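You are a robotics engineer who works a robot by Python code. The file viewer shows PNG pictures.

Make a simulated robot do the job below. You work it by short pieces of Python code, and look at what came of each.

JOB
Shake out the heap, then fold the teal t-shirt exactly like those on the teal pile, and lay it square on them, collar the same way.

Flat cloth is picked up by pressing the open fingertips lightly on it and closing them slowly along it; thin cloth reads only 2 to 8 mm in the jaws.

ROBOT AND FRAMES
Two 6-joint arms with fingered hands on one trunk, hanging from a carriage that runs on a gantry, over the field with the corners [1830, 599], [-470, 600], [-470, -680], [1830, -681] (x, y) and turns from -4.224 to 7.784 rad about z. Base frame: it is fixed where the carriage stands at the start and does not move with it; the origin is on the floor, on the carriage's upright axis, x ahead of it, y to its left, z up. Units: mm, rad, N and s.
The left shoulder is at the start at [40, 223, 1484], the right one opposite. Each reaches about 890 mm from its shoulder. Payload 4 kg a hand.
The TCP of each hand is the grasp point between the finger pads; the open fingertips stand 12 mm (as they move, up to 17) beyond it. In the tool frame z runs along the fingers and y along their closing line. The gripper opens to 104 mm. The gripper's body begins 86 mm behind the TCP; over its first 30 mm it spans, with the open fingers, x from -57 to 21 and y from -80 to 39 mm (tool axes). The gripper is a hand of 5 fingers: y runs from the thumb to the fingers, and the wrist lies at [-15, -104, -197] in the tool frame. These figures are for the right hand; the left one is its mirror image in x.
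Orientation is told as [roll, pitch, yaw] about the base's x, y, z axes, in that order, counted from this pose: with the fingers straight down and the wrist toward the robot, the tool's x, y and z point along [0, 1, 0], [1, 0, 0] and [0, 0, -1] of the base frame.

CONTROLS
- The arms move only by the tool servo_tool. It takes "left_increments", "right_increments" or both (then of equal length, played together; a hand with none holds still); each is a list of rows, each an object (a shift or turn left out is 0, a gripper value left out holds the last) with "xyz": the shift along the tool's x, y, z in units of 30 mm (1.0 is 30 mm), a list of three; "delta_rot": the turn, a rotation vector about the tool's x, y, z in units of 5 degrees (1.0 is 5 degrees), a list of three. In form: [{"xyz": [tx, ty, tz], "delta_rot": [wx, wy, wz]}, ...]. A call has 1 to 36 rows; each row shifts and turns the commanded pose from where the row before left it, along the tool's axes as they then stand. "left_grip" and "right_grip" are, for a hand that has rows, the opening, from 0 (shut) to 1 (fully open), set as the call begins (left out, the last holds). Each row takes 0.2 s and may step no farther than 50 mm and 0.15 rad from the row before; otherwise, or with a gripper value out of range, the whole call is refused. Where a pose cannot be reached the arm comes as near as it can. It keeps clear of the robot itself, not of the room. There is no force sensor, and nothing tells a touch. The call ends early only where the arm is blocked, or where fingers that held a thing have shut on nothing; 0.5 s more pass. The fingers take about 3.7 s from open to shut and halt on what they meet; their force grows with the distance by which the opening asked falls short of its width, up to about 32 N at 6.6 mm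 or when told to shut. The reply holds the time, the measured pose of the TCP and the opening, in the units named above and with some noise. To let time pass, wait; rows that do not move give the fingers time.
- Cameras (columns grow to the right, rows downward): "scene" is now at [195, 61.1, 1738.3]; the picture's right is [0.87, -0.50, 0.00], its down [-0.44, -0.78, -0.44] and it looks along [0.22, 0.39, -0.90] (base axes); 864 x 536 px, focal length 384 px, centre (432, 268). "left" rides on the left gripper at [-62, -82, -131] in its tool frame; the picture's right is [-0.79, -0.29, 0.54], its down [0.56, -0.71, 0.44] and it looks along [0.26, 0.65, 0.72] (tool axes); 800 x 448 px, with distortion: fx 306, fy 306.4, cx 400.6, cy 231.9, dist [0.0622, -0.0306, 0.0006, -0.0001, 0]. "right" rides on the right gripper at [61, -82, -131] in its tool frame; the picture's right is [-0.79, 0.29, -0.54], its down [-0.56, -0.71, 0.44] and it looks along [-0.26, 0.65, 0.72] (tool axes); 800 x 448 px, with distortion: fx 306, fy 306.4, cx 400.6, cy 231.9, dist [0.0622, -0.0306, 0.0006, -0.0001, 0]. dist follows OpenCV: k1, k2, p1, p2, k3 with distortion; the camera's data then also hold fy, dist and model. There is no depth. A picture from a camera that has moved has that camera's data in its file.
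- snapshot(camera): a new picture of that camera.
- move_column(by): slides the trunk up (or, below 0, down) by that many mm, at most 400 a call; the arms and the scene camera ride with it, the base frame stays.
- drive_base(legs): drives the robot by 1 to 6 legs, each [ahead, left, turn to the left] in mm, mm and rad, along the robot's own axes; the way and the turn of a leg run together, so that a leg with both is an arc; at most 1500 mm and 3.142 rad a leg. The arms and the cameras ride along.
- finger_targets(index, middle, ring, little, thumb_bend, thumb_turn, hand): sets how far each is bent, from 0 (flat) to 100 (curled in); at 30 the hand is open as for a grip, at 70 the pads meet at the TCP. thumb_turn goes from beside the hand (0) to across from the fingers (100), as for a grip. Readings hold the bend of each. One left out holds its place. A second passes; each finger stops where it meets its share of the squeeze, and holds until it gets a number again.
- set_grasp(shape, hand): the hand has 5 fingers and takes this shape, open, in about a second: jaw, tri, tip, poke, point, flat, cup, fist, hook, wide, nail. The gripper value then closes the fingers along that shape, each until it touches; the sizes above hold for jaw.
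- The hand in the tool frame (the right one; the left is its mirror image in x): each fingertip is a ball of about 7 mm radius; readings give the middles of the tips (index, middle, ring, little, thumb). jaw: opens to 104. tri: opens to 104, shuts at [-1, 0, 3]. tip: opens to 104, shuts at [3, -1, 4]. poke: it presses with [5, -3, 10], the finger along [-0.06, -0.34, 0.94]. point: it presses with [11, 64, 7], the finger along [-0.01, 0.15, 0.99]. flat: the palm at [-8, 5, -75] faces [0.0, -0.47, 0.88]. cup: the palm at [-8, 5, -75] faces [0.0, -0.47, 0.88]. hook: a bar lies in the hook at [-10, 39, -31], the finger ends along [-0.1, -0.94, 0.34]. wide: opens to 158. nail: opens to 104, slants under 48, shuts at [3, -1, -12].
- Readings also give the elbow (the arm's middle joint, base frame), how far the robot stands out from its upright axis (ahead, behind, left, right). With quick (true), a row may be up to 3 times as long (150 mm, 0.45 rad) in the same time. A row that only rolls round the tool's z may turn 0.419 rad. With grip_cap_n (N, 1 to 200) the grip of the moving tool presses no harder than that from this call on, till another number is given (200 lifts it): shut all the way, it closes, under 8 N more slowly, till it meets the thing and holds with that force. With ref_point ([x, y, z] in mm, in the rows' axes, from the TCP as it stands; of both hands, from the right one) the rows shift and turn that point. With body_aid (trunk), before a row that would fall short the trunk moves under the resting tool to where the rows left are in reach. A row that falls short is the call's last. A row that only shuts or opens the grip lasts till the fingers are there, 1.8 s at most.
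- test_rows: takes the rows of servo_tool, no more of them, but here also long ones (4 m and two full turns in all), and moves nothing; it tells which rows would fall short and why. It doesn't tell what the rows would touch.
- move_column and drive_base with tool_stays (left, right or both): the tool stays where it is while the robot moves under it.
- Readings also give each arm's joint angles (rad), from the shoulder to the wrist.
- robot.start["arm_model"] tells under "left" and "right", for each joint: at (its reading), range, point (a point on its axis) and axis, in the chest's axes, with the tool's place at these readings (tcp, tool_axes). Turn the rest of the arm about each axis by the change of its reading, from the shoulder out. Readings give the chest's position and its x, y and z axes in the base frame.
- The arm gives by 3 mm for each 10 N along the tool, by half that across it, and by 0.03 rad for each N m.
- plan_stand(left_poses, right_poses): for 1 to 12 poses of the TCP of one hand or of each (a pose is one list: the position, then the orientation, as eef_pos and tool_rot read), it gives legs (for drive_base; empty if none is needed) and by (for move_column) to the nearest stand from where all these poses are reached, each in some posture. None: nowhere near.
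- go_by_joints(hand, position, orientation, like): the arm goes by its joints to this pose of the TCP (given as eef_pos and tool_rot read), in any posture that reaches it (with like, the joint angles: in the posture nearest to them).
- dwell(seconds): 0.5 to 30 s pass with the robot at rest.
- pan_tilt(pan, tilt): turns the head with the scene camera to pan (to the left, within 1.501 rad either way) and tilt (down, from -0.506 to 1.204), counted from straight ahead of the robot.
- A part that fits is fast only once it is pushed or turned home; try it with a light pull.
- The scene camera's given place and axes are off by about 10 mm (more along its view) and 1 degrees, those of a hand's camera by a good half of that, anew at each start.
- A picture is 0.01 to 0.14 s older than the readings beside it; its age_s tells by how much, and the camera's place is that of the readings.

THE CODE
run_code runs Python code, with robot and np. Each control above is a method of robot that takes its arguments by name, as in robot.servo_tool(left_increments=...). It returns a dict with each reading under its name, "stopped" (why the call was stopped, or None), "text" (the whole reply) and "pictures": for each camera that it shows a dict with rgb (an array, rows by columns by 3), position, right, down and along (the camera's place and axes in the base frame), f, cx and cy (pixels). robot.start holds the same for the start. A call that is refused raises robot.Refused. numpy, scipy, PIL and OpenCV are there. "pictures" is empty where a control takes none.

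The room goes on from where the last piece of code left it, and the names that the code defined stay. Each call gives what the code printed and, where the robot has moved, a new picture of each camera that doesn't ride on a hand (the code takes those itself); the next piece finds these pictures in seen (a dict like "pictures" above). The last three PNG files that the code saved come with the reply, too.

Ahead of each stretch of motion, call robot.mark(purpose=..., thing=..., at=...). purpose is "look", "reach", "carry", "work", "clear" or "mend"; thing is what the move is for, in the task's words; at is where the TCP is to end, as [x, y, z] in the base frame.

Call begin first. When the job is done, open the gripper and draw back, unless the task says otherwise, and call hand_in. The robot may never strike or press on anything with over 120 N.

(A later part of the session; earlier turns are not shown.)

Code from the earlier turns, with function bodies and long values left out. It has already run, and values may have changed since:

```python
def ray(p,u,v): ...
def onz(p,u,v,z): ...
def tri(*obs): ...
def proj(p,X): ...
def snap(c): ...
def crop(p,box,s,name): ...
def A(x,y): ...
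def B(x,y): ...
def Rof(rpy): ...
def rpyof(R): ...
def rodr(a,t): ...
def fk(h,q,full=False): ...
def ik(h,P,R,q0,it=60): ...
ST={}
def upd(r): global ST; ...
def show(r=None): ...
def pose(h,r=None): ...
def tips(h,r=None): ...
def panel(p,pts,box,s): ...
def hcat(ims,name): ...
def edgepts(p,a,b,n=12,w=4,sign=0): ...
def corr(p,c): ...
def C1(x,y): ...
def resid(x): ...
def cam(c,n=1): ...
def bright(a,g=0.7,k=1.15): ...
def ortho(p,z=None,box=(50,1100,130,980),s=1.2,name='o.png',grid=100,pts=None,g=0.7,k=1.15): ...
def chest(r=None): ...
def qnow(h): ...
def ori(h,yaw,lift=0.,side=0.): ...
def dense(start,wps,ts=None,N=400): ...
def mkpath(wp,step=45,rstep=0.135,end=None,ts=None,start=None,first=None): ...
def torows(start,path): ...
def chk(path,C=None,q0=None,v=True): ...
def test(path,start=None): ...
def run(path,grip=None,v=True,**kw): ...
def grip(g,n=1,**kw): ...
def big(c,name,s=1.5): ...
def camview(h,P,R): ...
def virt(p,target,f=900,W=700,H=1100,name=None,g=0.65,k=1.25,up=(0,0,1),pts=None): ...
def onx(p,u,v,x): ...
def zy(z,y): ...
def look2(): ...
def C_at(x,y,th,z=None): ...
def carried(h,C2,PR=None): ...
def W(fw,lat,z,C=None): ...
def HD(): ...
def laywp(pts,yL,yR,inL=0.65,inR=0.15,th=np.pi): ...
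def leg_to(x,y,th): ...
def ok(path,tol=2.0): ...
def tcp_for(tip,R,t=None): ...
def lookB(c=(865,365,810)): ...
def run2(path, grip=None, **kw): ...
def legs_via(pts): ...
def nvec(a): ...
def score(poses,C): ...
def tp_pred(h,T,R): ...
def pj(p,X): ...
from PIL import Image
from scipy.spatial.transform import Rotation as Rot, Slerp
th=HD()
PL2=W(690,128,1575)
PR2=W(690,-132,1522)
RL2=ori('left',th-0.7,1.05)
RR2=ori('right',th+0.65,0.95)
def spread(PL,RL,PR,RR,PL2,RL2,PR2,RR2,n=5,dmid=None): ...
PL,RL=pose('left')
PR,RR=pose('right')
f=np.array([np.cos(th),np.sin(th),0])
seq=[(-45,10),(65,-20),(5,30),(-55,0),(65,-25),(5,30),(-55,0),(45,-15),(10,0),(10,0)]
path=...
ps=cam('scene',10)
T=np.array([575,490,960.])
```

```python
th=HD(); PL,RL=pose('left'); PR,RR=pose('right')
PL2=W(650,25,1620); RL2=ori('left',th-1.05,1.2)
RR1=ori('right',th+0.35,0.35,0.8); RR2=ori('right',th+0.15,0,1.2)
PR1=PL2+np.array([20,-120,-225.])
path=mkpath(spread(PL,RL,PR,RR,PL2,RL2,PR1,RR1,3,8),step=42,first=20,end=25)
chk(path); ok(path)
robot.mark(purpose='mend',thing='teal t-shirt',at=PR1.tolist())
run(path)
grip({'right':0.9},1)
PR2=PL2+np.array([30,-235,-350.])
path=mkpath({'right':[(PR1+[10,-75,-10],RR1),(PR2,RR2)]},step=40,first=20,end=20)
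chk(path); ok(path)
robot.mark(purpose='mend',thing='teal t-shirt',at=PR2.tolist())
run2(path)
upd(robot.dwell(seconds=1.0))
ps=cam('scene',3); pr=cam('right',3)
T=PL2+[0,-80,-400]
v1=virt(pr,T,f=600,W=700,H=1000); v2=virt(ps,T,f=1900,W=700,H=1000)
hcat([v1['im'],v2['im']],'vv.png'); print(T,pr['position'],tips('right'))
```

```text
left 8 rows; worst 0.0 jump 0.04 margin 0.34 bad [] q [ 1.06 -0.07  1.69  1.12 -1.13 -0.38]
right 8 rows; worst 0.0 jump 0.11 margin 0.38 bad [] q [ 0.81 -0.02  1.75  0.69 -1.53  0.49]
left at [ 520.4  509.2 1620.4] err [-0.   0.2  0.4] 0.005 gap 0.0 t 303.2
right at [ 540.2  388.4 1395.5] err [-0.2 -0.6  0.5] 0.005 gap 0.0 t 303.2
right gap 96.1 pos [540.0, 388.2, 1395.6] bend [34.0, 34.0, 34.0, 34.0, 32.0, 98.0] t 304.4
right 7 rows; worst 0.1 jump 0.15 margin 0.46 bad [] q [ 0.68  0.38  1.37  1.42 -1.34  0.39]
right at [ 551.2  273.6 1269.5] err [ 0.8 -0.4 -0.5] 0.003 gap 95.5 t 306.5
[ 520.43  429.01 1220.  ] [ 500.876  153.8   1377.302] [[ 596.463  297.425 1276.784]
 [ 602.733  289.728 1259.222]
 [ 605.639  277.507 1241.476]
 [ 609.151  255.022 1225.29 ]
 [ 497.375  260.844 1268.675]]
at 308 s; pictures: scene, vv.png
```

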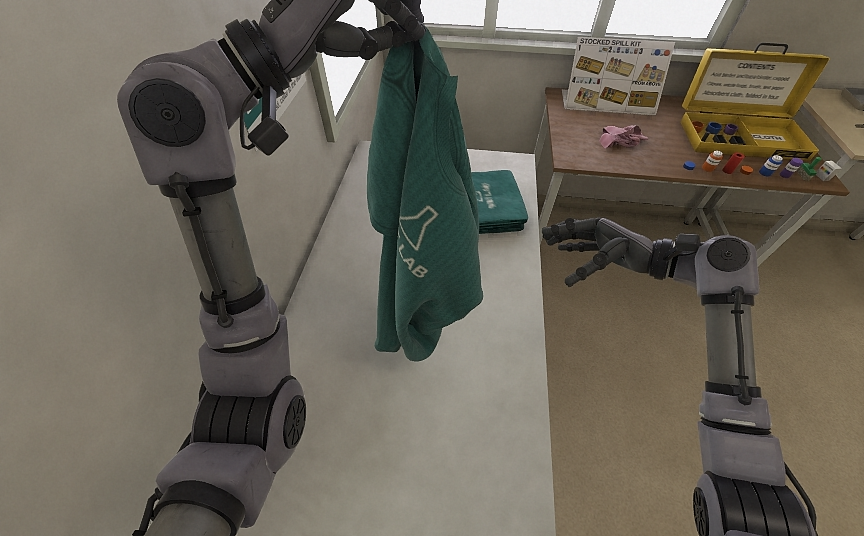

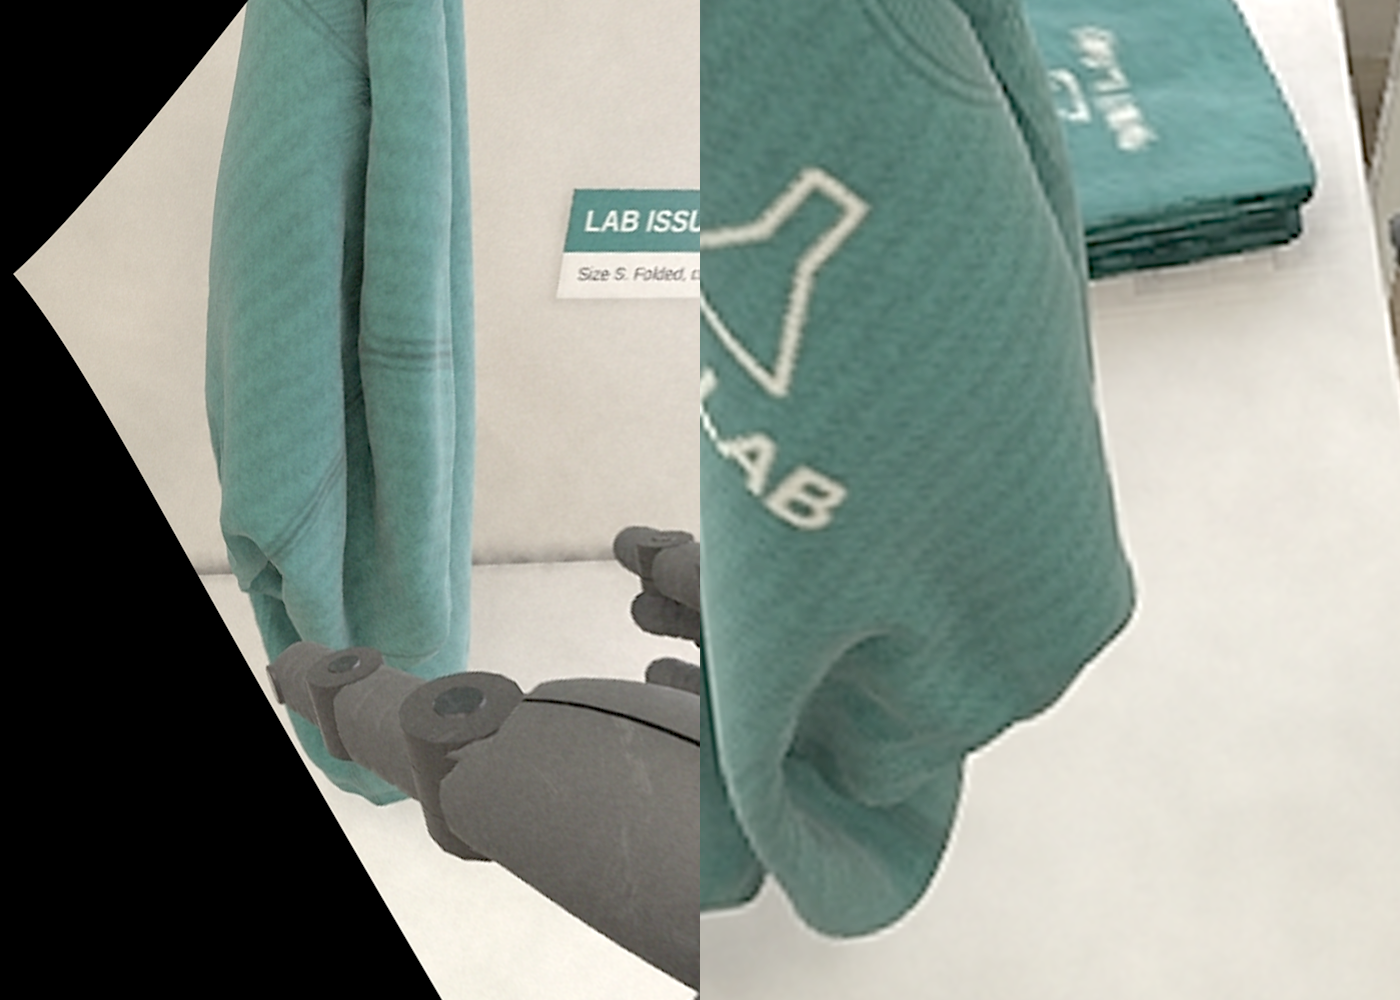

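```python
ps=cam('scene',4); pr=cam('right',4)
v1=virt(pr,T,f=900,W=700,H=1100,g=0.6); v2=virt(ps,T,f=1900,W=700,H=1100)
im1=np.array(v1['im']).copy(); im2=np.array(v2['im']).copy()
hcat([Image.fromarray(im1),Image.fromarray(im2)],'vv.png')
for (u,v) in [(395,460),(415,560),(437,655),(350,760),(260,805),(180,850)]:
    print((u,v),[ (x,onx(v2,u,v,x).round()[1:].tolist(),pj(v1,onx(v2,u,v,x)).round().tolist()) for x in (500,530,560)])
```

```text
(395, 460) [(500, [415.0, 1295.0], [285.0, 357.0]), (530, [413.0, 1259.0], [384.0, 466.0]), (560, [412.0, 1224.0], [471.0, 562.0])]
(415, 560) [(500, [407.0, 1241.0], [291.0, 531.0]), (530, [404.0, 1201.0], [383.0, 634.0]), (560, [402.0, 1161.0], [464.0, 724.0])]
(437, 655) [(500, [397.0, 1181.0], [297.0, 697.0]), (530, [394.0, 1137.0], [383.0, 794.0]), (560, [391.0, 1093.0], [458.0, 879.0])]
(350, 760) [(500, [429.0, 1106.0], [301.0, 789.0]), (530, [429.0, 1057.0], [372.0, 870.0]), (560, [428.0, 1007.0], [434.0, 940.0])]
(260, 805) [(500, [467.0, 1071.0], [301.0, 787.0]), (530, [470.0, 1018.0], [363.0, 857.0]), (560, [472.0, 966.0], [418.0, 919.0])]
(180, 850) [(500, [503.0, 1033.0], [301.0, 791.0]), (530, [509.0, 977.0], [357.0, 854.0]), (560, [514.0, 922.0], [406.0, 909.0])]
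at 309 s; pictures: vv.png
```

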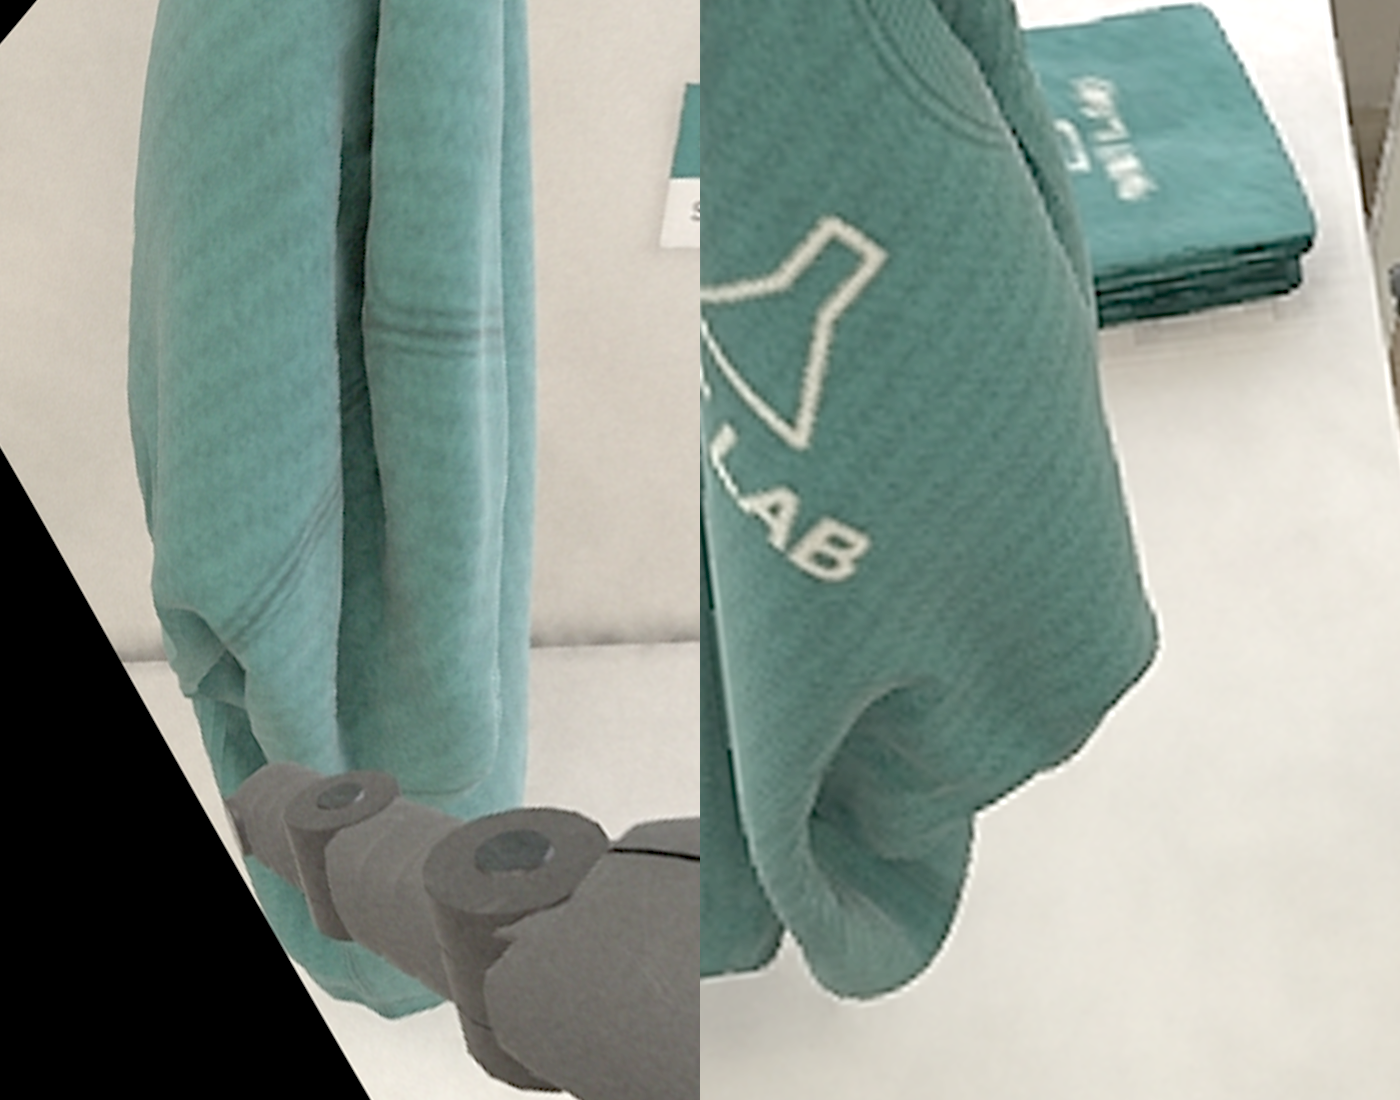

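```python
v1a=v1
Xc=onz(v1,440,780,1115); print(Xc)
RR=ori('right',th-0.1,0,1.25)
G=np.array([548,425,1165.])
pre=G-RR[:,2]*95
path=mkpath({'right':[(pre,RR)]},step=35,first=20,end=15)
q=chk(path); chk({'right':[(G+RR[:,2]*35,RR)]},q0=q); ok(path)
robot.mark(purpose='reach',thing='teal t-shirt',at=pre.tolist())
run(path,grip={'right':0.5})
ps=cam('scene',3); pr=cam('right',3)
v1=virt(pr,G+[0,0,20],f=650,W=900,H=1100,g=0.6,name='vv.png'); print(pr['position'],tips('right'))
```

```text
[ 556.586  421.917 1115.   ]
right 4 rows; worst 0.0 jump 0.1 margin 0.59 bad [] q [ 0.47  0.19  1.51  1.14 -1.03  0.49]
right 1 rows; worst 0.0 jump 0.3 margin 0.29 bad [] q [ 0.48 -0.11  1.37  0.9  -0.94  0.39]
right at [ 550.8  334.7 1195.1] err [-0.4 -0.2  0.1] 0.004 gap 54.9 t 310.4
[ 472.652  224.601 1297.131] [[ 584.904  343.144 1202.189]
 [ 584.703  336.053 1185.146]
 [ 585.254  327.534 1167.847]
 [ 585.568  308.529 1151.675]
 [ 516.013  336.649 1194.376]]
at 311 s; pictures: scene, vv.png
```

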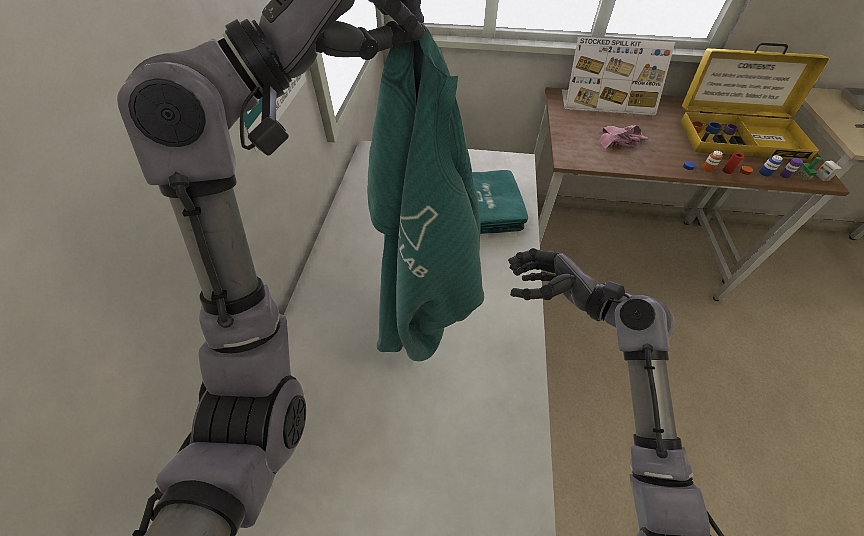

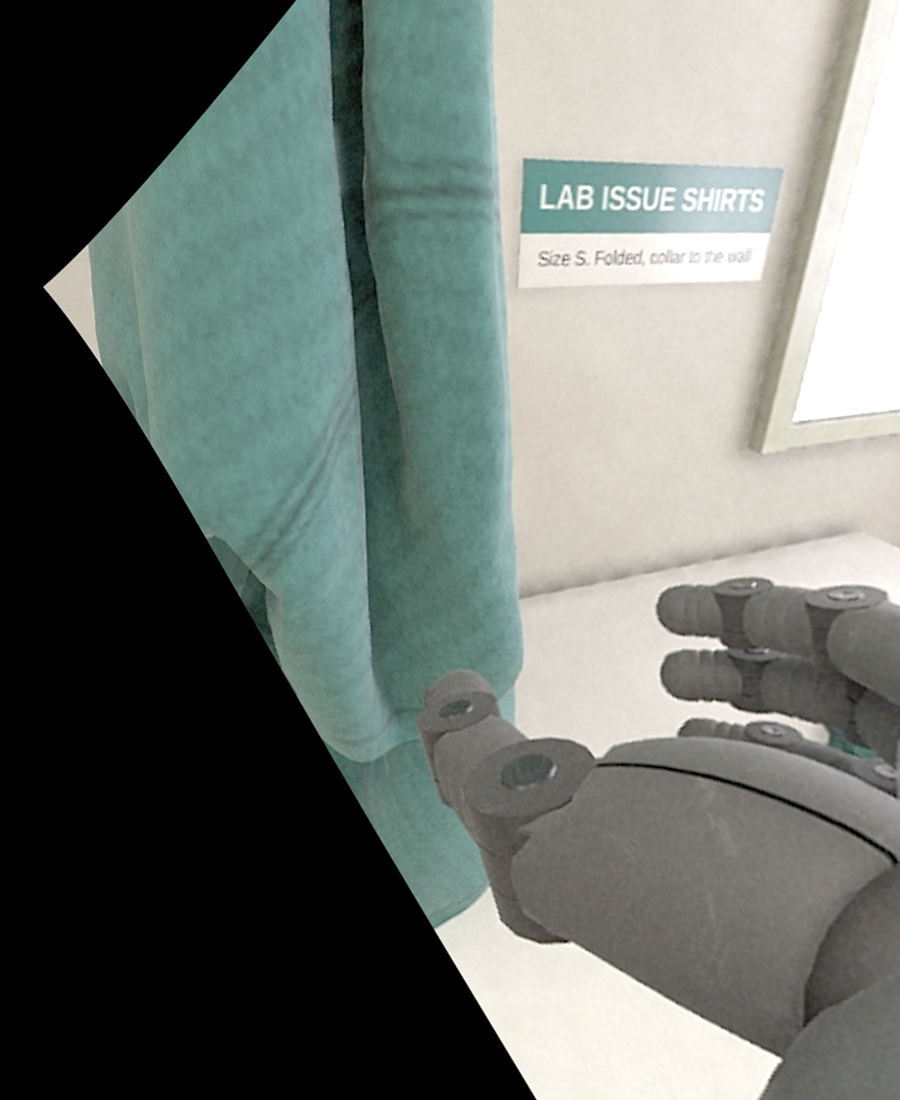

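```python
print('armhole back',tri((v1a,432,332),(v1,432,200)))
print('cuff back corner',tri((v1a,490,780),(v1,518,680)))
print('front armhole',tri((v1a,338,500),(v1,355,395)))
print('armpit',tri((v1a,232,640),(v1,255,560)))
print('back sil low',tri((v1a,500,640),(v1,515,540)))
print('valley cuff',tri((v1a,352,765),(v1,385,710)))
for uv in [(440,600),(400,720),(360,750),(480,620)]: print(uv,[ (y,(v1['position']+ (onx(v1,*uv,600)-v1['position'])*(y-v1['position'][1])/(onx(v1,*uv,600)-v1['position'])[1]).round().tolist()) for y in (400,420,440)])
```

```text
armhole back (array([ 544.401,  426.605, 1298.848]), [1.4906421223480981, 1.490642122348197])
cuff back corner (array([ 574.26 ,  413.279, 1123.911]), [1.3335596541084673, 1.333559654108573])
front armhole (array([ 514.712,  414.306, 1247.834]), [0.9658576933817202, 0.9658576933817652])
armpit (array([ 478.838,  393.128, 1209.593]), [1.2424982163878682, 1.2424982163878768])
back sil low (array([ 575.173,  423.728, 1183.722]), [1.4195430216936065, 1.4195430216933593])
valley cuff (array([ 522.465,  439.436, 1106.347]), [1.9992066197668197, 1.9992066197666927])
(440, 600) [(400, [535.0, 400.0, 1181.0]), (420, [542.0, 420.0, 1167.0]), (440, [549.0, 440.0, 1154.0])]
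(400, 720) [(400, [519.0, 400.0, 1133.0]), (420, [524.0, 420.0, 1114.0]), (440, [530.0, 440.0, 1095.0])]
(360, 750) [(400, [504.0, 400.0, 1124.0]), (420, [507.0, 420.0, 1104.0]), (440, [511.0, 440.0, 1084.0])]
(480, 620) [(400, [550.0, 400.0, 1169.0]), (420, [559.0, 420.0, 1154.0]), (440, [568.0, 440.0, 1140.0])]
at 311 s; pictures: none, as the robot has not moved
```

```python
RR=ori('right',th+0.05,0,1.3)
G=np.array([534,430,1150.])
path=mkpath({'right':[(G-RR[:,2]*60,RR),(G,RR)]},step=18,first=10,end=10)
chk(path); ok(path)
robot.mark(purpose='reach',thing='teal t-shirt',at=G.tolist())
run(path,grip={'right':1.0})
pr=cam('right',1); va=virt(pr,G,f=450,W=700,H=900,g=0.6); print(tips('right'))
ps=cam('scene',2); vb=virt(ps,G,f=2400,W=700,H=900)
hcat([va['im'],vb['im']],'vv.png')
```

```text
right 7 rows; worst 0.2 jump 0.08 margin 0.42 bad [] q [ 0.52  0.01  1.29  1.18 -1.06  0.25]
right at [ 534.   430.1 1149.8] err [-0.   0.1 -0.2] 0.007 gap 98.9 t 312.7
[[ 590.643  446.379 1159.775]
 [ 590.97   442.222 1139.238]
 [ 593.254  433.074 1119.534]
 [ 592.862  408.388 1101.584]
 [ 476.057  420.602 1149.74 ]]
at 313 s; pictures: scene, vv.png
```

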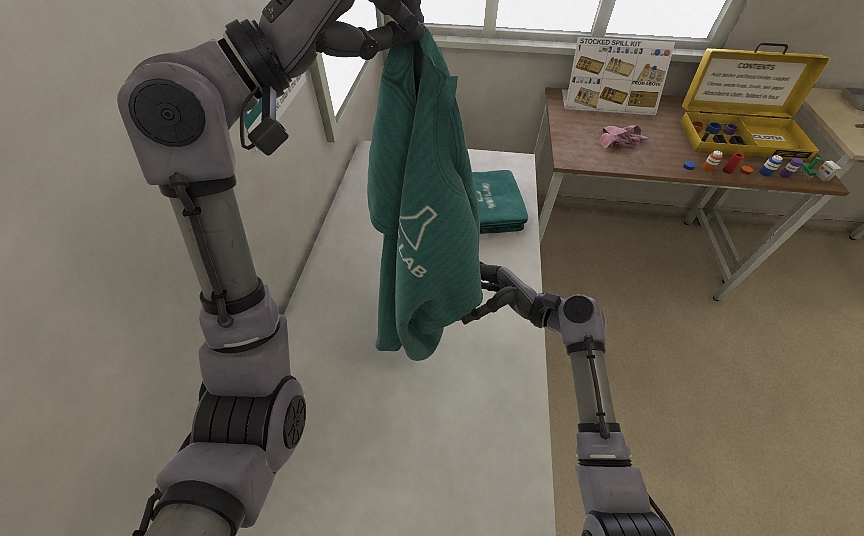

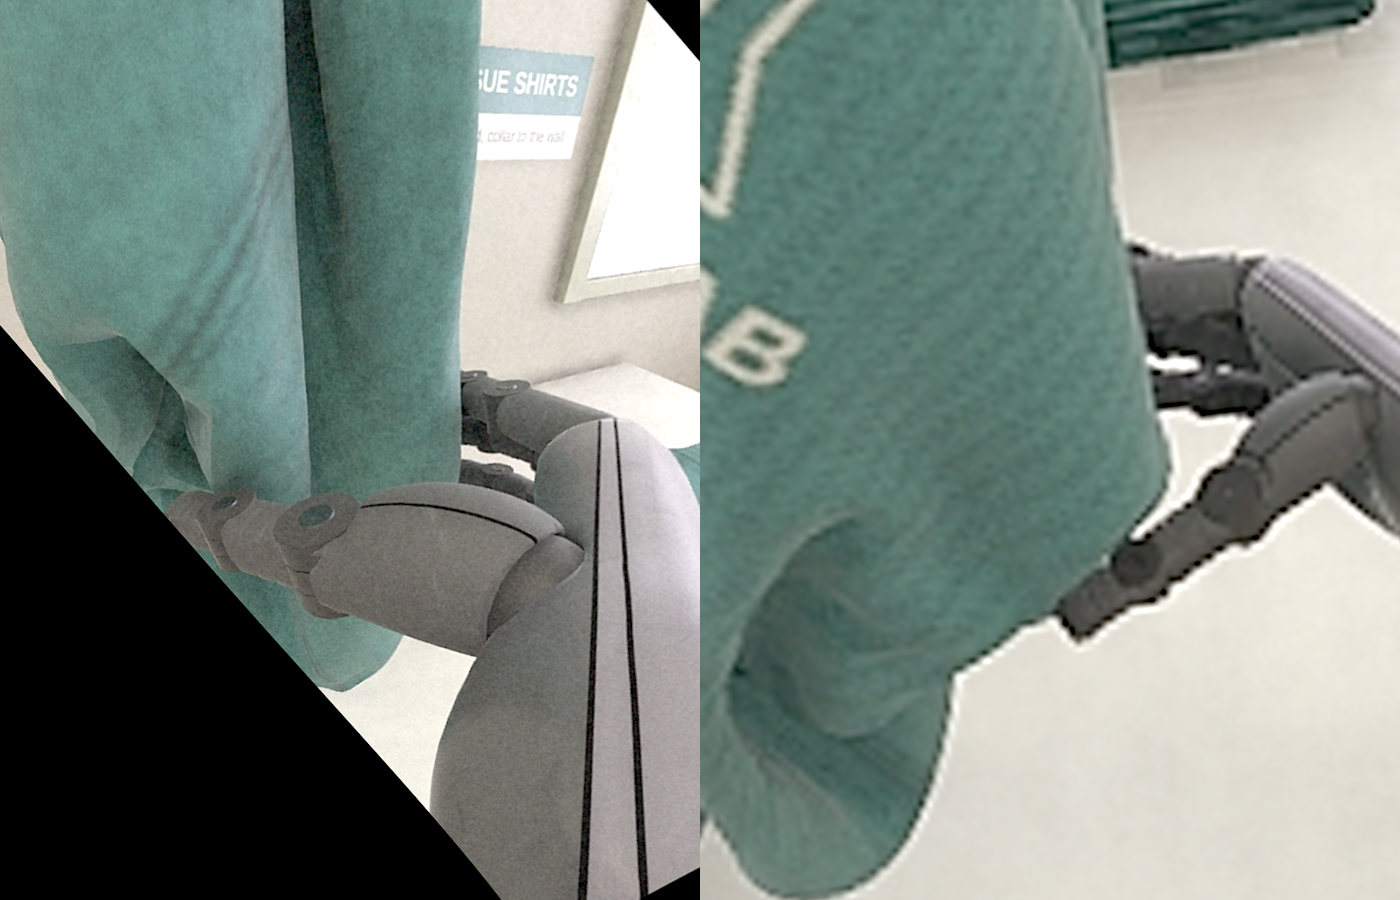

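```python
grip({'right':0.0},1)
if ST['right_finger_gap']>8: grip({'right':0.0},1)
th=HD(); PL,RL=pose('left'); PR,RR=pose('right')
print(np.linalg.norm(PL-PR))
PL2=W(700,200,1560); PR2=W(700,-232,1385)
RL2=ori('left',th-0.45,1.05); RR2=ori('right',th+0.35,0.75,0.2)
path=mkpath(spread(PL,RL,PR,RR,PL2,RL2,PR2,RR2,5,15),step=40,first=15,end=20)
print([round(np.linalg.norm(a[0]-b[0])) for a,b in zip(path['left'],path['right'])])
chk(path); ok(path)
robot.mark(purpose='work',thing='teal t-shirt',at=PR2.tolist())
run(path)
upd(robot.dwell(seconds=1.5))
ps=big('scene','s.png',1.6); print(ST['stands out'])
```

```text
right gap 0.0 pos [534.0, 429.5, 1149.8] bend [70.0, 71.0, 72.0, 40.0, 67.0, 100.0] t 318.0
477.1145879136374
[473, 467, 462, 459, 457, 456, 458, 460, 463, 466]
left 10 rows; worst 0.0 jump 0.06 margin 0.36 bad [] q [ 0.93  0.11  1.82  0.6  -1.09 -0.16]
right 10 rows; worst 0.0 jump 0.08 margin 0.44 bad [] q [ 0.69  0.17  1.8   0.57 -1.12 -0.01]
left at [ 545.6  690.  1560.2] err [-0.6  0.8  0.2] 0.006 gap 0.0 t 320.7
right at [ 604.   262.  1385.4] err [-0.8  0.8  0.4] 0.006 gap 0.0 t 320.7
[750.0, 90.0, 360.0, 380.0]
at 322 s; pictures: scene, s.png
```

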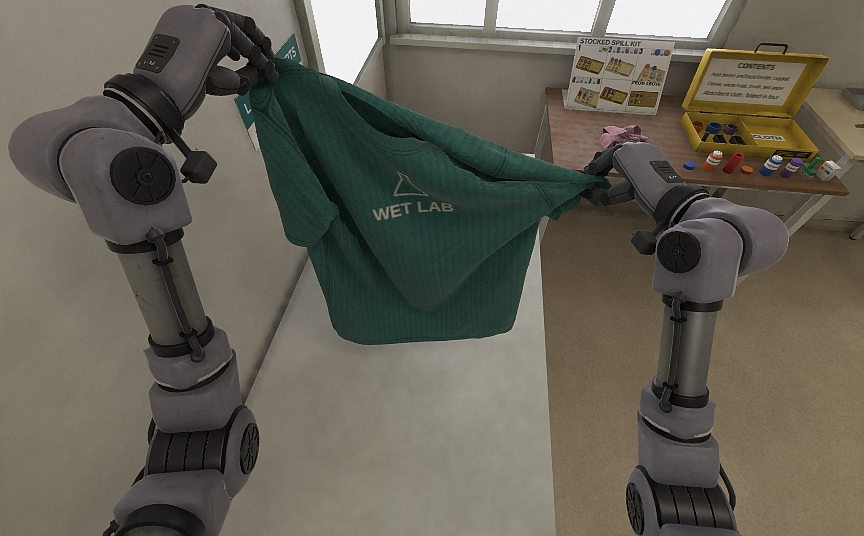

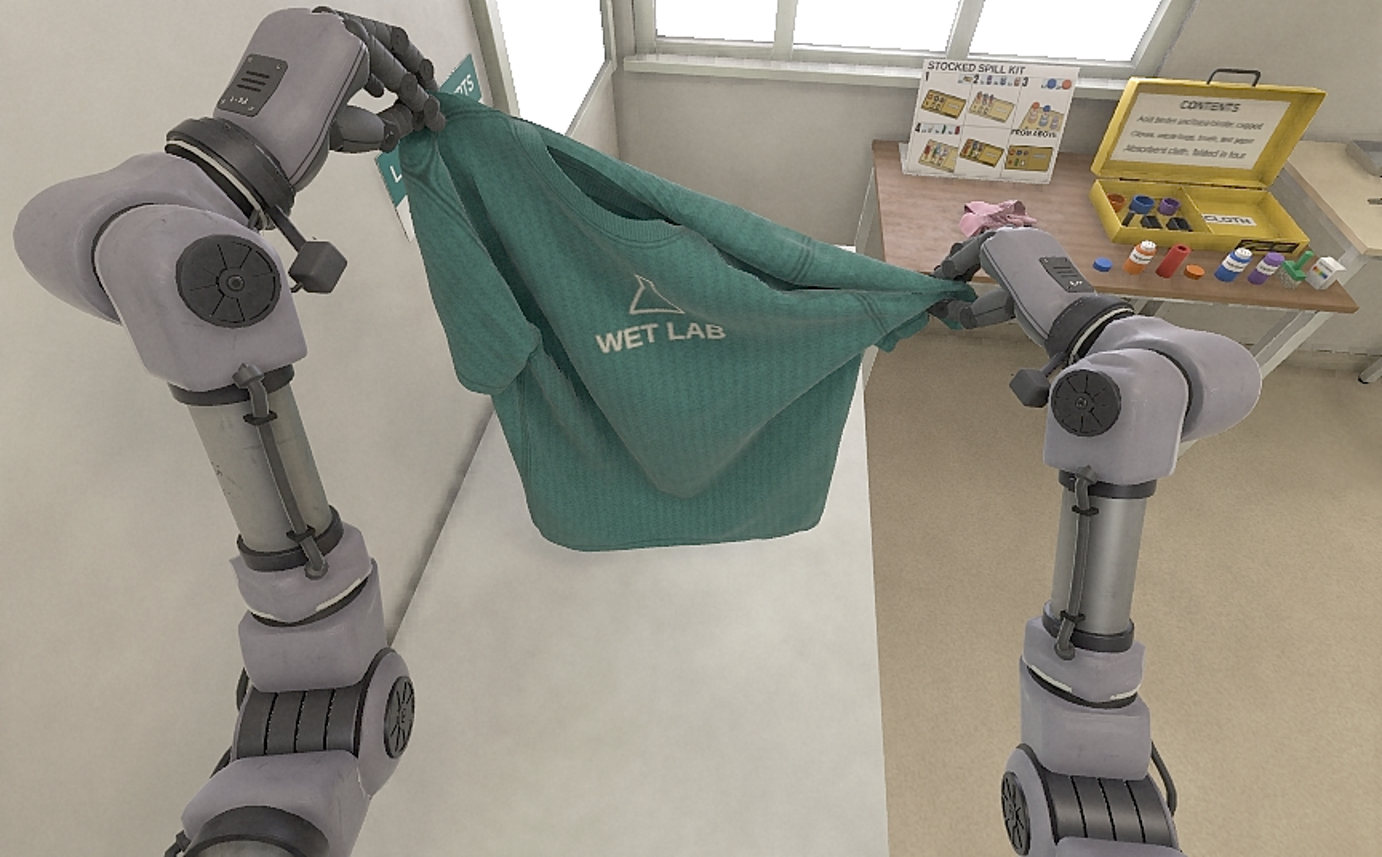

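```python
ps=cam('scene',8)
T=np.array([575,520,1000.])
v2=virt(ps,T,f=2700,W=1500,H=800,name='vv.png',g=0.8,k=1.7)
f=np.array([np.cos(th),np.sin(th),0])
for nm,uv in [('L',(545,525)),('mid',(680,545)),('R',(818,527))]:
    print(nm,[onz(ps,uv[0]/1.6,uv[1]/1.6,z).round().tolist() for z in (860,900,940)])
```

```text
L [[577.0, 745.0, 860.0], [556.0, 731.0, 900.0], [535.0, 717.0, 940.0]]
mid [[570.0, 514.0, 860.0], [550.0, 511.0, 900.0], [529.0, 507.0, 940.0]]
R [[634.0, 289.0, 860.0], [611.0, 296.0, 900.0], [588.0, 302.0, 940.0]]
at 324 s; pictures: vv.png
```

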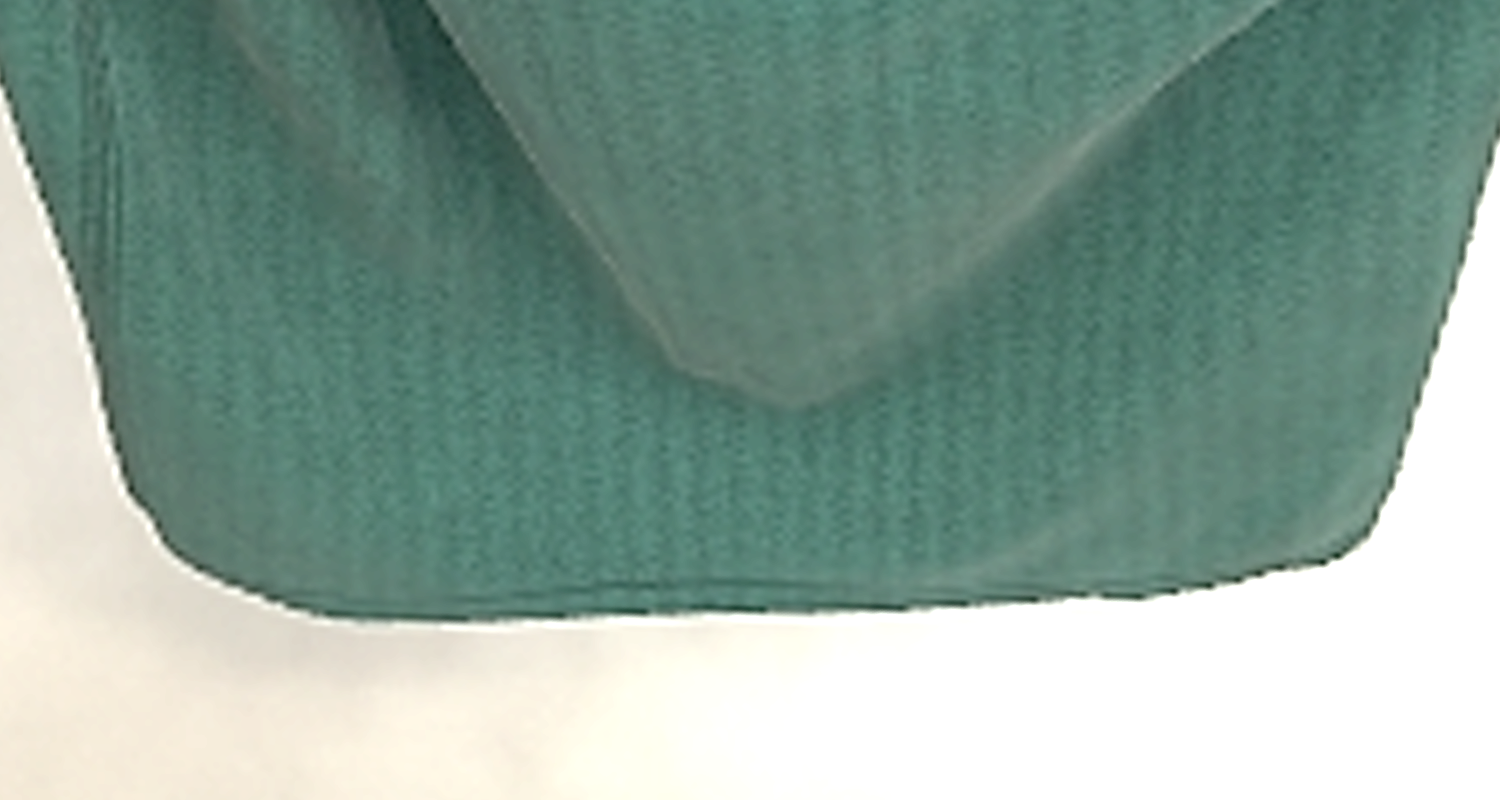

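```python
from scipy.optimize import brentq
def caten(d,h,L,mu=0.45):
    # returns c, slide
    if h>=L: return 1e-3,0
    def ext(c):
        s=np.sqrt(h*h+2*h*c); return c*np.arccosh(1+h/c)+L-s, L-s
    cm=brentq(lambda c:c-mu*ext(c)[1],1e-3,2000)
    if d>=ext(cm)[0]: return cm,d-ext(cm)[0]
    if d<=ext(1e-2)[0]: return 1e-2,0
    return brentq(lambda c:ext(c)[0]-d,1e-2,cm),0
def below(d,h,L,ds):
    c,sl=caten(d,h,L); s=np.sqrt(h*h+2*h*c); X=c*np.arcsinh(s/c)
    s2=s-ds
    if s2<0: return X-s2,0,sl
    return X-c*np.arcsinh(s2/c),np.hypot(c,s2)-c,sl
x0=935
prof=[(930,1490,1.05),(890,1430,1.0),(815,1365,0.95),(730,1305,0.9),(600,1195,0.7),(460,1075,0.5),(330,965,0.35),(235,885,0.25),(180,840,0.2)]
wl=[];wr=[]
for x,z,lf in prof:
    dx,h2,sl=below(x0-x,z-802,660,172)
    zr=max(802+h2,838)
    print(x,z,'->',round(x+dx),round(zr),'slide',round(sl))
    wl.append((np.array([x,712.,z]),ori('left',-0.45,lf))); wr.append((np.array([x+dx,280.,zr]),ori('right',0.35,max(lf-0.25,0.1),0.2*max(0,lf-0.3)/0.75)))
CA=C_at(215,505,0); CB=C_at(-15,505,0)
print(score({'left':wl[:4],'right':wr[:4]},CA)); print(score({'left':wl[3:],'right':wr[3:]},CB))
```

```text
930 1490 -> 930 1318 slide 0
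890 1430 -> 891 1258 slide 0
815 1365 -> 817 1193 slide 0
730 1305 -> 736 1133 slide 0
600 1195 -> 615 1024 slide 0
460 1075 -> 502 908 slide 0
330 965 -> 442 838 slide 12
235 885 -> 384 838 slide 63
180 840 -> 345 838 slide 102
(np.float64(0.0316960768129575), {'left': [[0.79, 0.13, 1.8, 0.67, -0.94, -0.25], [0.61, 0.16, 1.96, 0.66, -0.95, -0.23], [0.33, 0.21, 2.2, 0.64, -0.93, -0.18], [-0.0, 0.28, 2.42, 0.61, -0.83, -0.14]], 'right': [[0.58, 0.14, 1.71, 0.6, -0.9, -0.13], [0.42, 0.15, 1.81, 0.61, -0.88, -0.16], [0.16, 0.18, 1.98, 0.62, -0.84, -0.17], [-0.11, 0.21, 2.12, 0.63, -0.74, -0.21]]})
(np.float64(0.12095109364297035), {'left': [[0.62, 0.12, 1.57, 0.79, -0.77, -0.53], [0.21, 0.13, 1.95, 0.65, -0.9, -0.42], [-0.2, 0.11, 2.14, 0.58, -0.87, -0.48], [-0.54, 0.08, 2.12, 0.61, -0.7, -0.66], [-0.7, 0.05, 1.99, 0.71, -0.55, -0.87], [-0.76, 0.05, 1.88, 0.84, -0.45, -1.04]], 'right': [[0.59, 0.11, 1.22, 0.8, -0.67, -0.55], [0.26, 0.09, 1.49, 0.63, -0.76, -0.49], [0.02, 0.05, 1.52, 0.51, -0.74, -0.54], [-0.04, 0.01, 1.41, 0.4, -0.7, -0.56], [-0.21, 0.0, 1.57, 0.38, -0.68, -0.56], [-0.32, 0.0, 1.66, 0.39, -0.66, -0.57]]})
at 324 s; pictures: none, as the robot has not moved
```

```python
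robot.mark(purpose='carry',thing='teal t-shirt',at=[915,712,1560])
r=upd(robot.drive_base(legs=legs_via([(215,505,0.0)]))); show(); print(ST['stands out'])
path=mkpath({'left':wl[:4],'right':wr[:4]},step=36,first=18,end=22)
chk(path); ok(path)
robot.mark(purpose='carry',thing='teal t-shirt',at=wl[3][0].tolist())
run(path); print(ST['stands out'])
ps=big('scene','s.png',1.6)
```

```text
time_s 326.1; left_eef_pos [912.6, 705.6, 1560.4]; left_tool_rot [-0.002, -1.056, -0.45]; left_finger_gap 0.0; right_eef_pos [911.8, 274.1, 1385.0]; right_tool_rot [0.272, -0.735, 0.164]; right_finger_gap 0.0; robot x, y, heading [213.1, 507.1, -0.0]; chest position [212.6, 506.5, 1483.4]; trunk travel left (down, up) [-656.0, 144.0]; 
[750.0, 90.0, 360.0, 380.0]
left 11 rows; worst 0.0 jump 0.11 margin 0.1 bad [] q [ 0.    0.27  2.41  0.61 -0.84 -0.15]
right 11 rows; worst 0.0 jump 0.09 margin 0.4 bad [] q [-0.11  0.21  2.11  0.63 -0.75 -0.21]
left at [ 730.2  711.8 1305.6] err [ 0.2 -0.2  0.6] 0.003 gap 0.0 t 329.5
right at [ 735.3  280.3 1132.9] err [-0.6  0.3 -0.2] 0.006 gap 0.0 t 329.5
[570.0, 90.0, 370.0, 370.0]
at 330 s; pictures: scene, s.png
```

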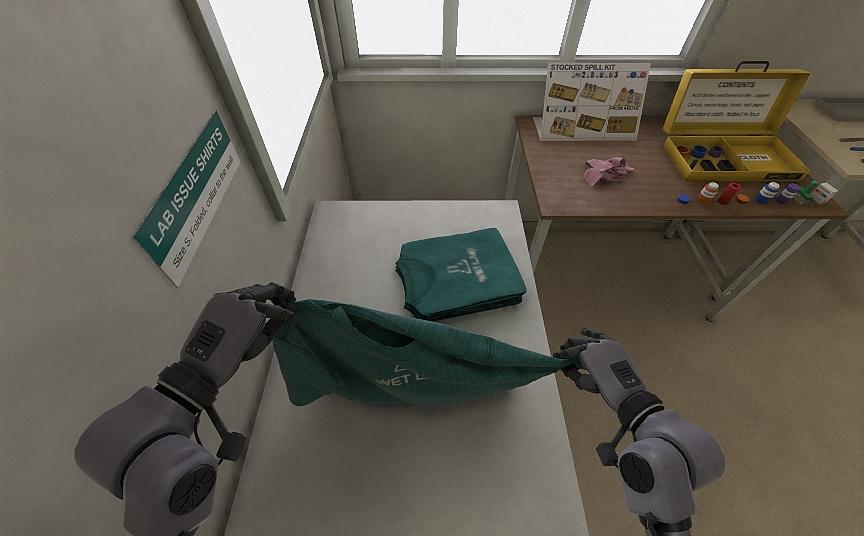

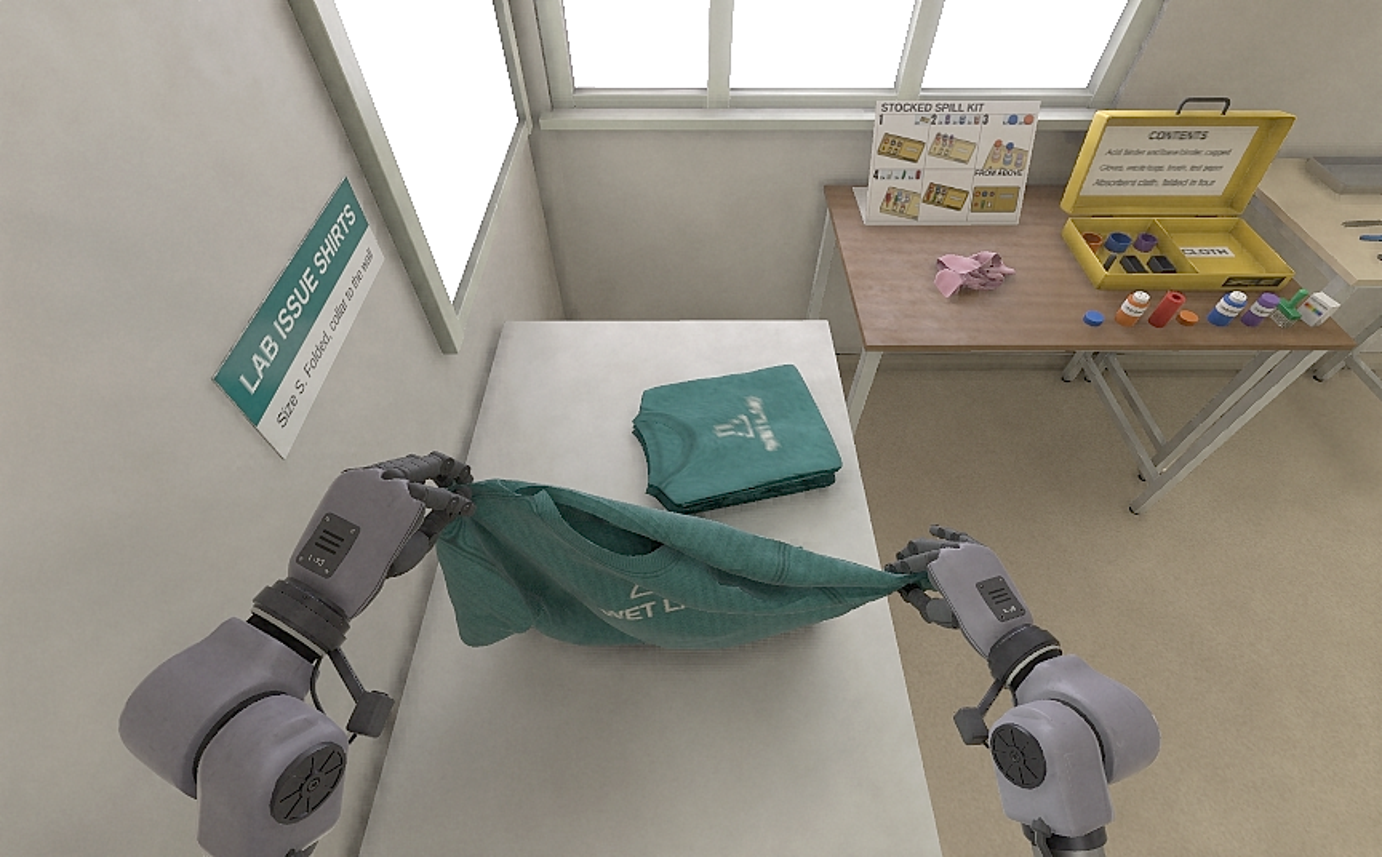

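```python
robot.mark(purpose='carry',thing='teal t-shirt',at=wl[-1][0].tolist())
r=upd(robot.drive_base(legs=legs_via([(-15,505,0.0)]),tool_stays='both')); show(); print(r.get('stopped'))
path=mkpath({'left':wl[4:],'right':wr[4:]},step=42,first=18,end=18)
chk(path); ok(path)
run(path); print(ST['stands out'])
upd(robot.pan_tilt(pan=0,tilt=1.2))
ps=cam('scene',2)
ortho(ps,z=803,box=(50,1100,130,980),s=1.2,name='o.png')
```

```text
time_s 334.8; left_eef_pos [737.1, 712.3, 1305.3]; left_tool_rot [0.0, -0.899, -0.443]; left_finger_gap 0.0; right_eef_pos [741.4, 280.6, 1132.6]; right_tool_rot [0.201, -0.644, 0.227]; right_finger_gap 0.0; robot x, y, heading [-9.7, 507.1, 0.003]; chest position [-8.3, 505.2, 1483.4]; trunk travel left (down, up) [-656.0, 144.0]; 
None
left 19 rows; worst 0.0 jump 0.1 margin 0.34 bad [] q [-0.77  0.06  1.89  0.85 -0.45 -1.05]
right 19 rows; worst 0.0 jump 0.09 margin 0.4 bad [] q [-0.34  0.    1.67  0.39 -0.66 -0.58]
left at [180.5 712.5 840.5] err [0.5 0.5 0.5] 0.004 gap 0.0 t 339.3
right at [344.8 280.2 838.1] err [-0.2  0.2  0.1] 0.001 gap 0.0 t 339.3
[410.0, 240.0, 340.0, 330.0]
at 341 s; pictures: scene, o.png
```

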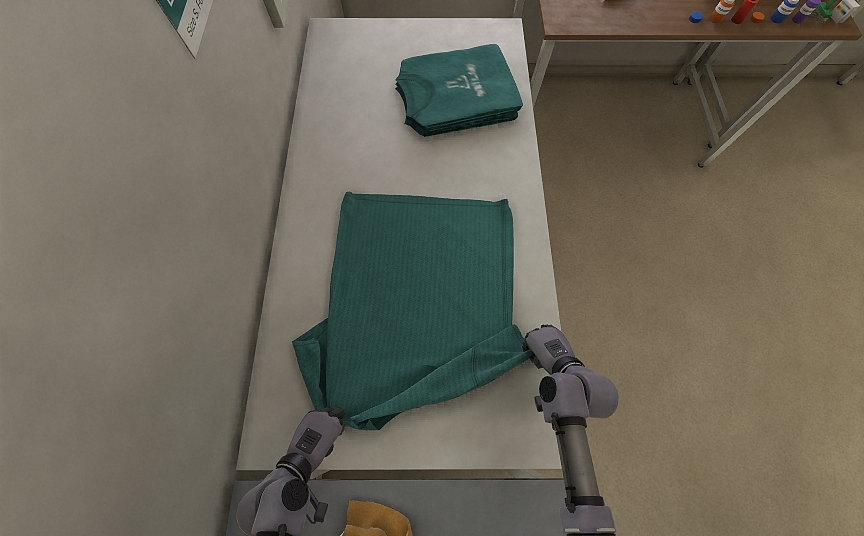

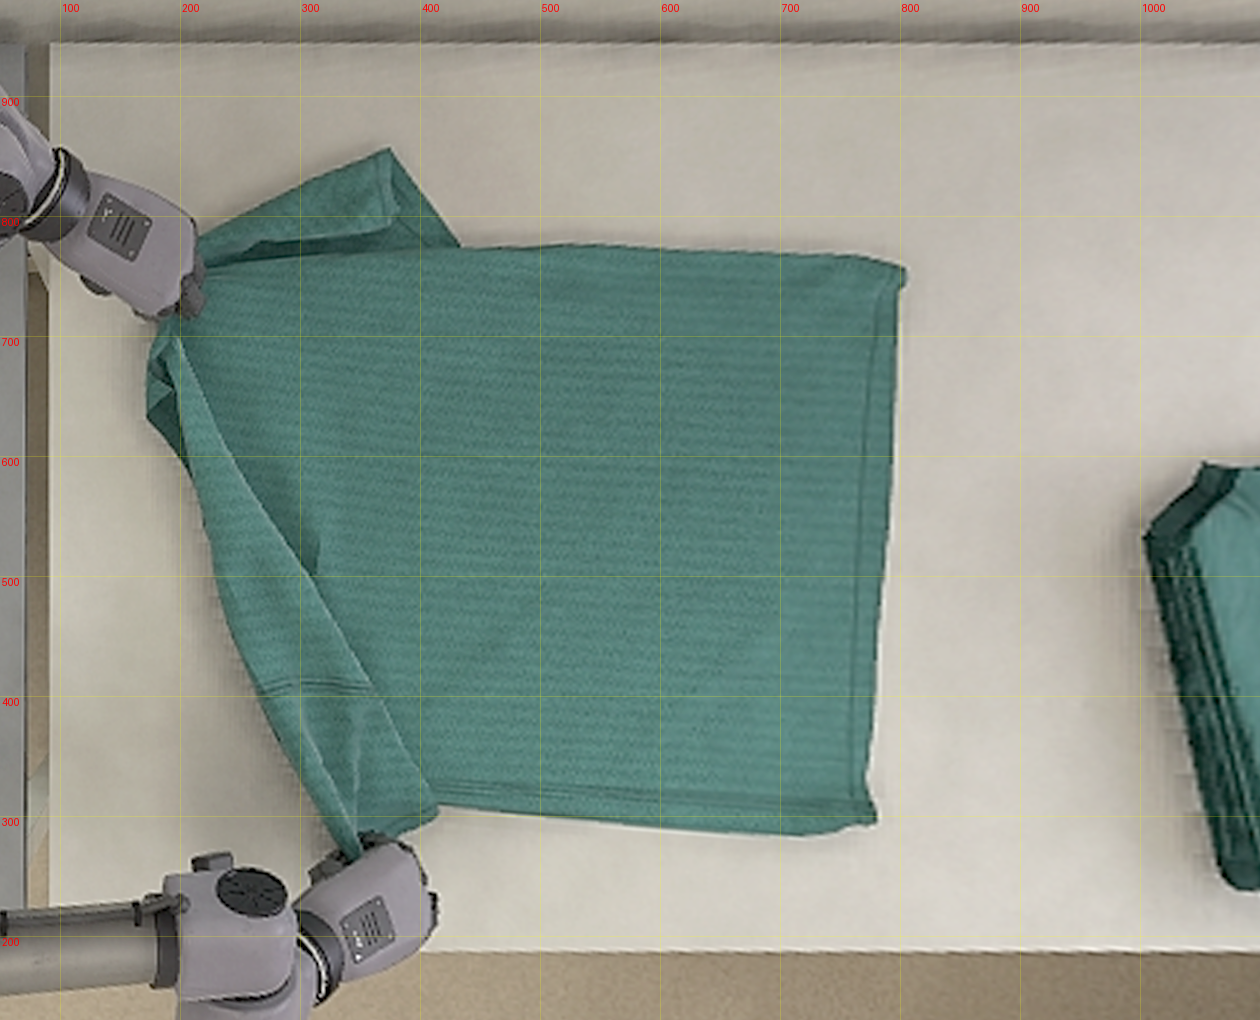

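```python
CP=C_at(1130,530,np.pi)
IN=1.35
def hempose(z,lift,fw=330,C=None,th=np.pi):
    return {'left':[(W(fw,205,z,C),ori('left',th-IN,lift))],'right':[(W(fw,-205,z,C),ori('right',th+IN,lift))]}
print(score({h:hempose(1000,0.25,360,CP)[h]+hempose(811,0.02,345,CP)[h] for h in('left','right')},CP))
PL,RL=pose('left'); PR,RR=pose('right'); th=HD()
tp=hempose(1000,0.25,360,None,th)
path=mkpath({'left':[(PL+[-12,12,60],RL)]+tp['left'],'right':[(PR+[-8,-22,60],RR)]+tp['right']},step=40,first=15,end=25)
chk(path); ok(path)
robot.mark(purpose='clear',thing='teal t-shirt',at=tp['right'][0][0].tolist())
grip({'left':0.9,'right':0.9},1)
run2(path)
ps=cam('scene',2); print(ST['stands out'])
ortho(ps,z=803,box=(50,1100,130,980),s=1.2,name='o.png')
```

```text
(np.float64(0.22115024181368986), {'left': [[-0.16, 0.38, 2.0, 1.21, -1.44, -1.14], [-0.06, 0.1, 1.42, 0.79, -1.28, -1.54]], 'right': [[-0.16, 0.38, 2.0, 1.21, -1.44, -1.14], [-0.06, 0.1, 1.42, 0.79, -1.28, -1.54]]})
left 11 rows; worst 0.1 jump 0.17 margin 0.23 bad [] q [-0.16  0.38  2.    1.21 -1.44 -1.14]
right 11 rows; worst 0.0 jump 0.14 margin 0.42 bad [] q [-0.16  0.38  2.    1.21 -1.44 -1.14]
left gap 93.0 pos [180.3, 712.6, 840.6] bend [34.0, 34.0, 34.0, 36.0, 34.0, 98.0] t 344.4
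right gap 94.2 pos [344.9, 280.1, 838.1] bend [35.0, 34.0, 34.0, 34.0, 35.0, 98.0] t 344.4
left at [ 352.2  709.2 1000.4] err [ 0.3 -0.9  0.4] 0.008 gap 93.0 t 347.1
right at [ 351.4  300.4 1000.7] err [-0.5  0.3  0.7] 0.003 gap 94.2 t 347.1
[430.0, 90.0, 420.0, 420.0]
at 347 s; pictures: scene, o.png
```

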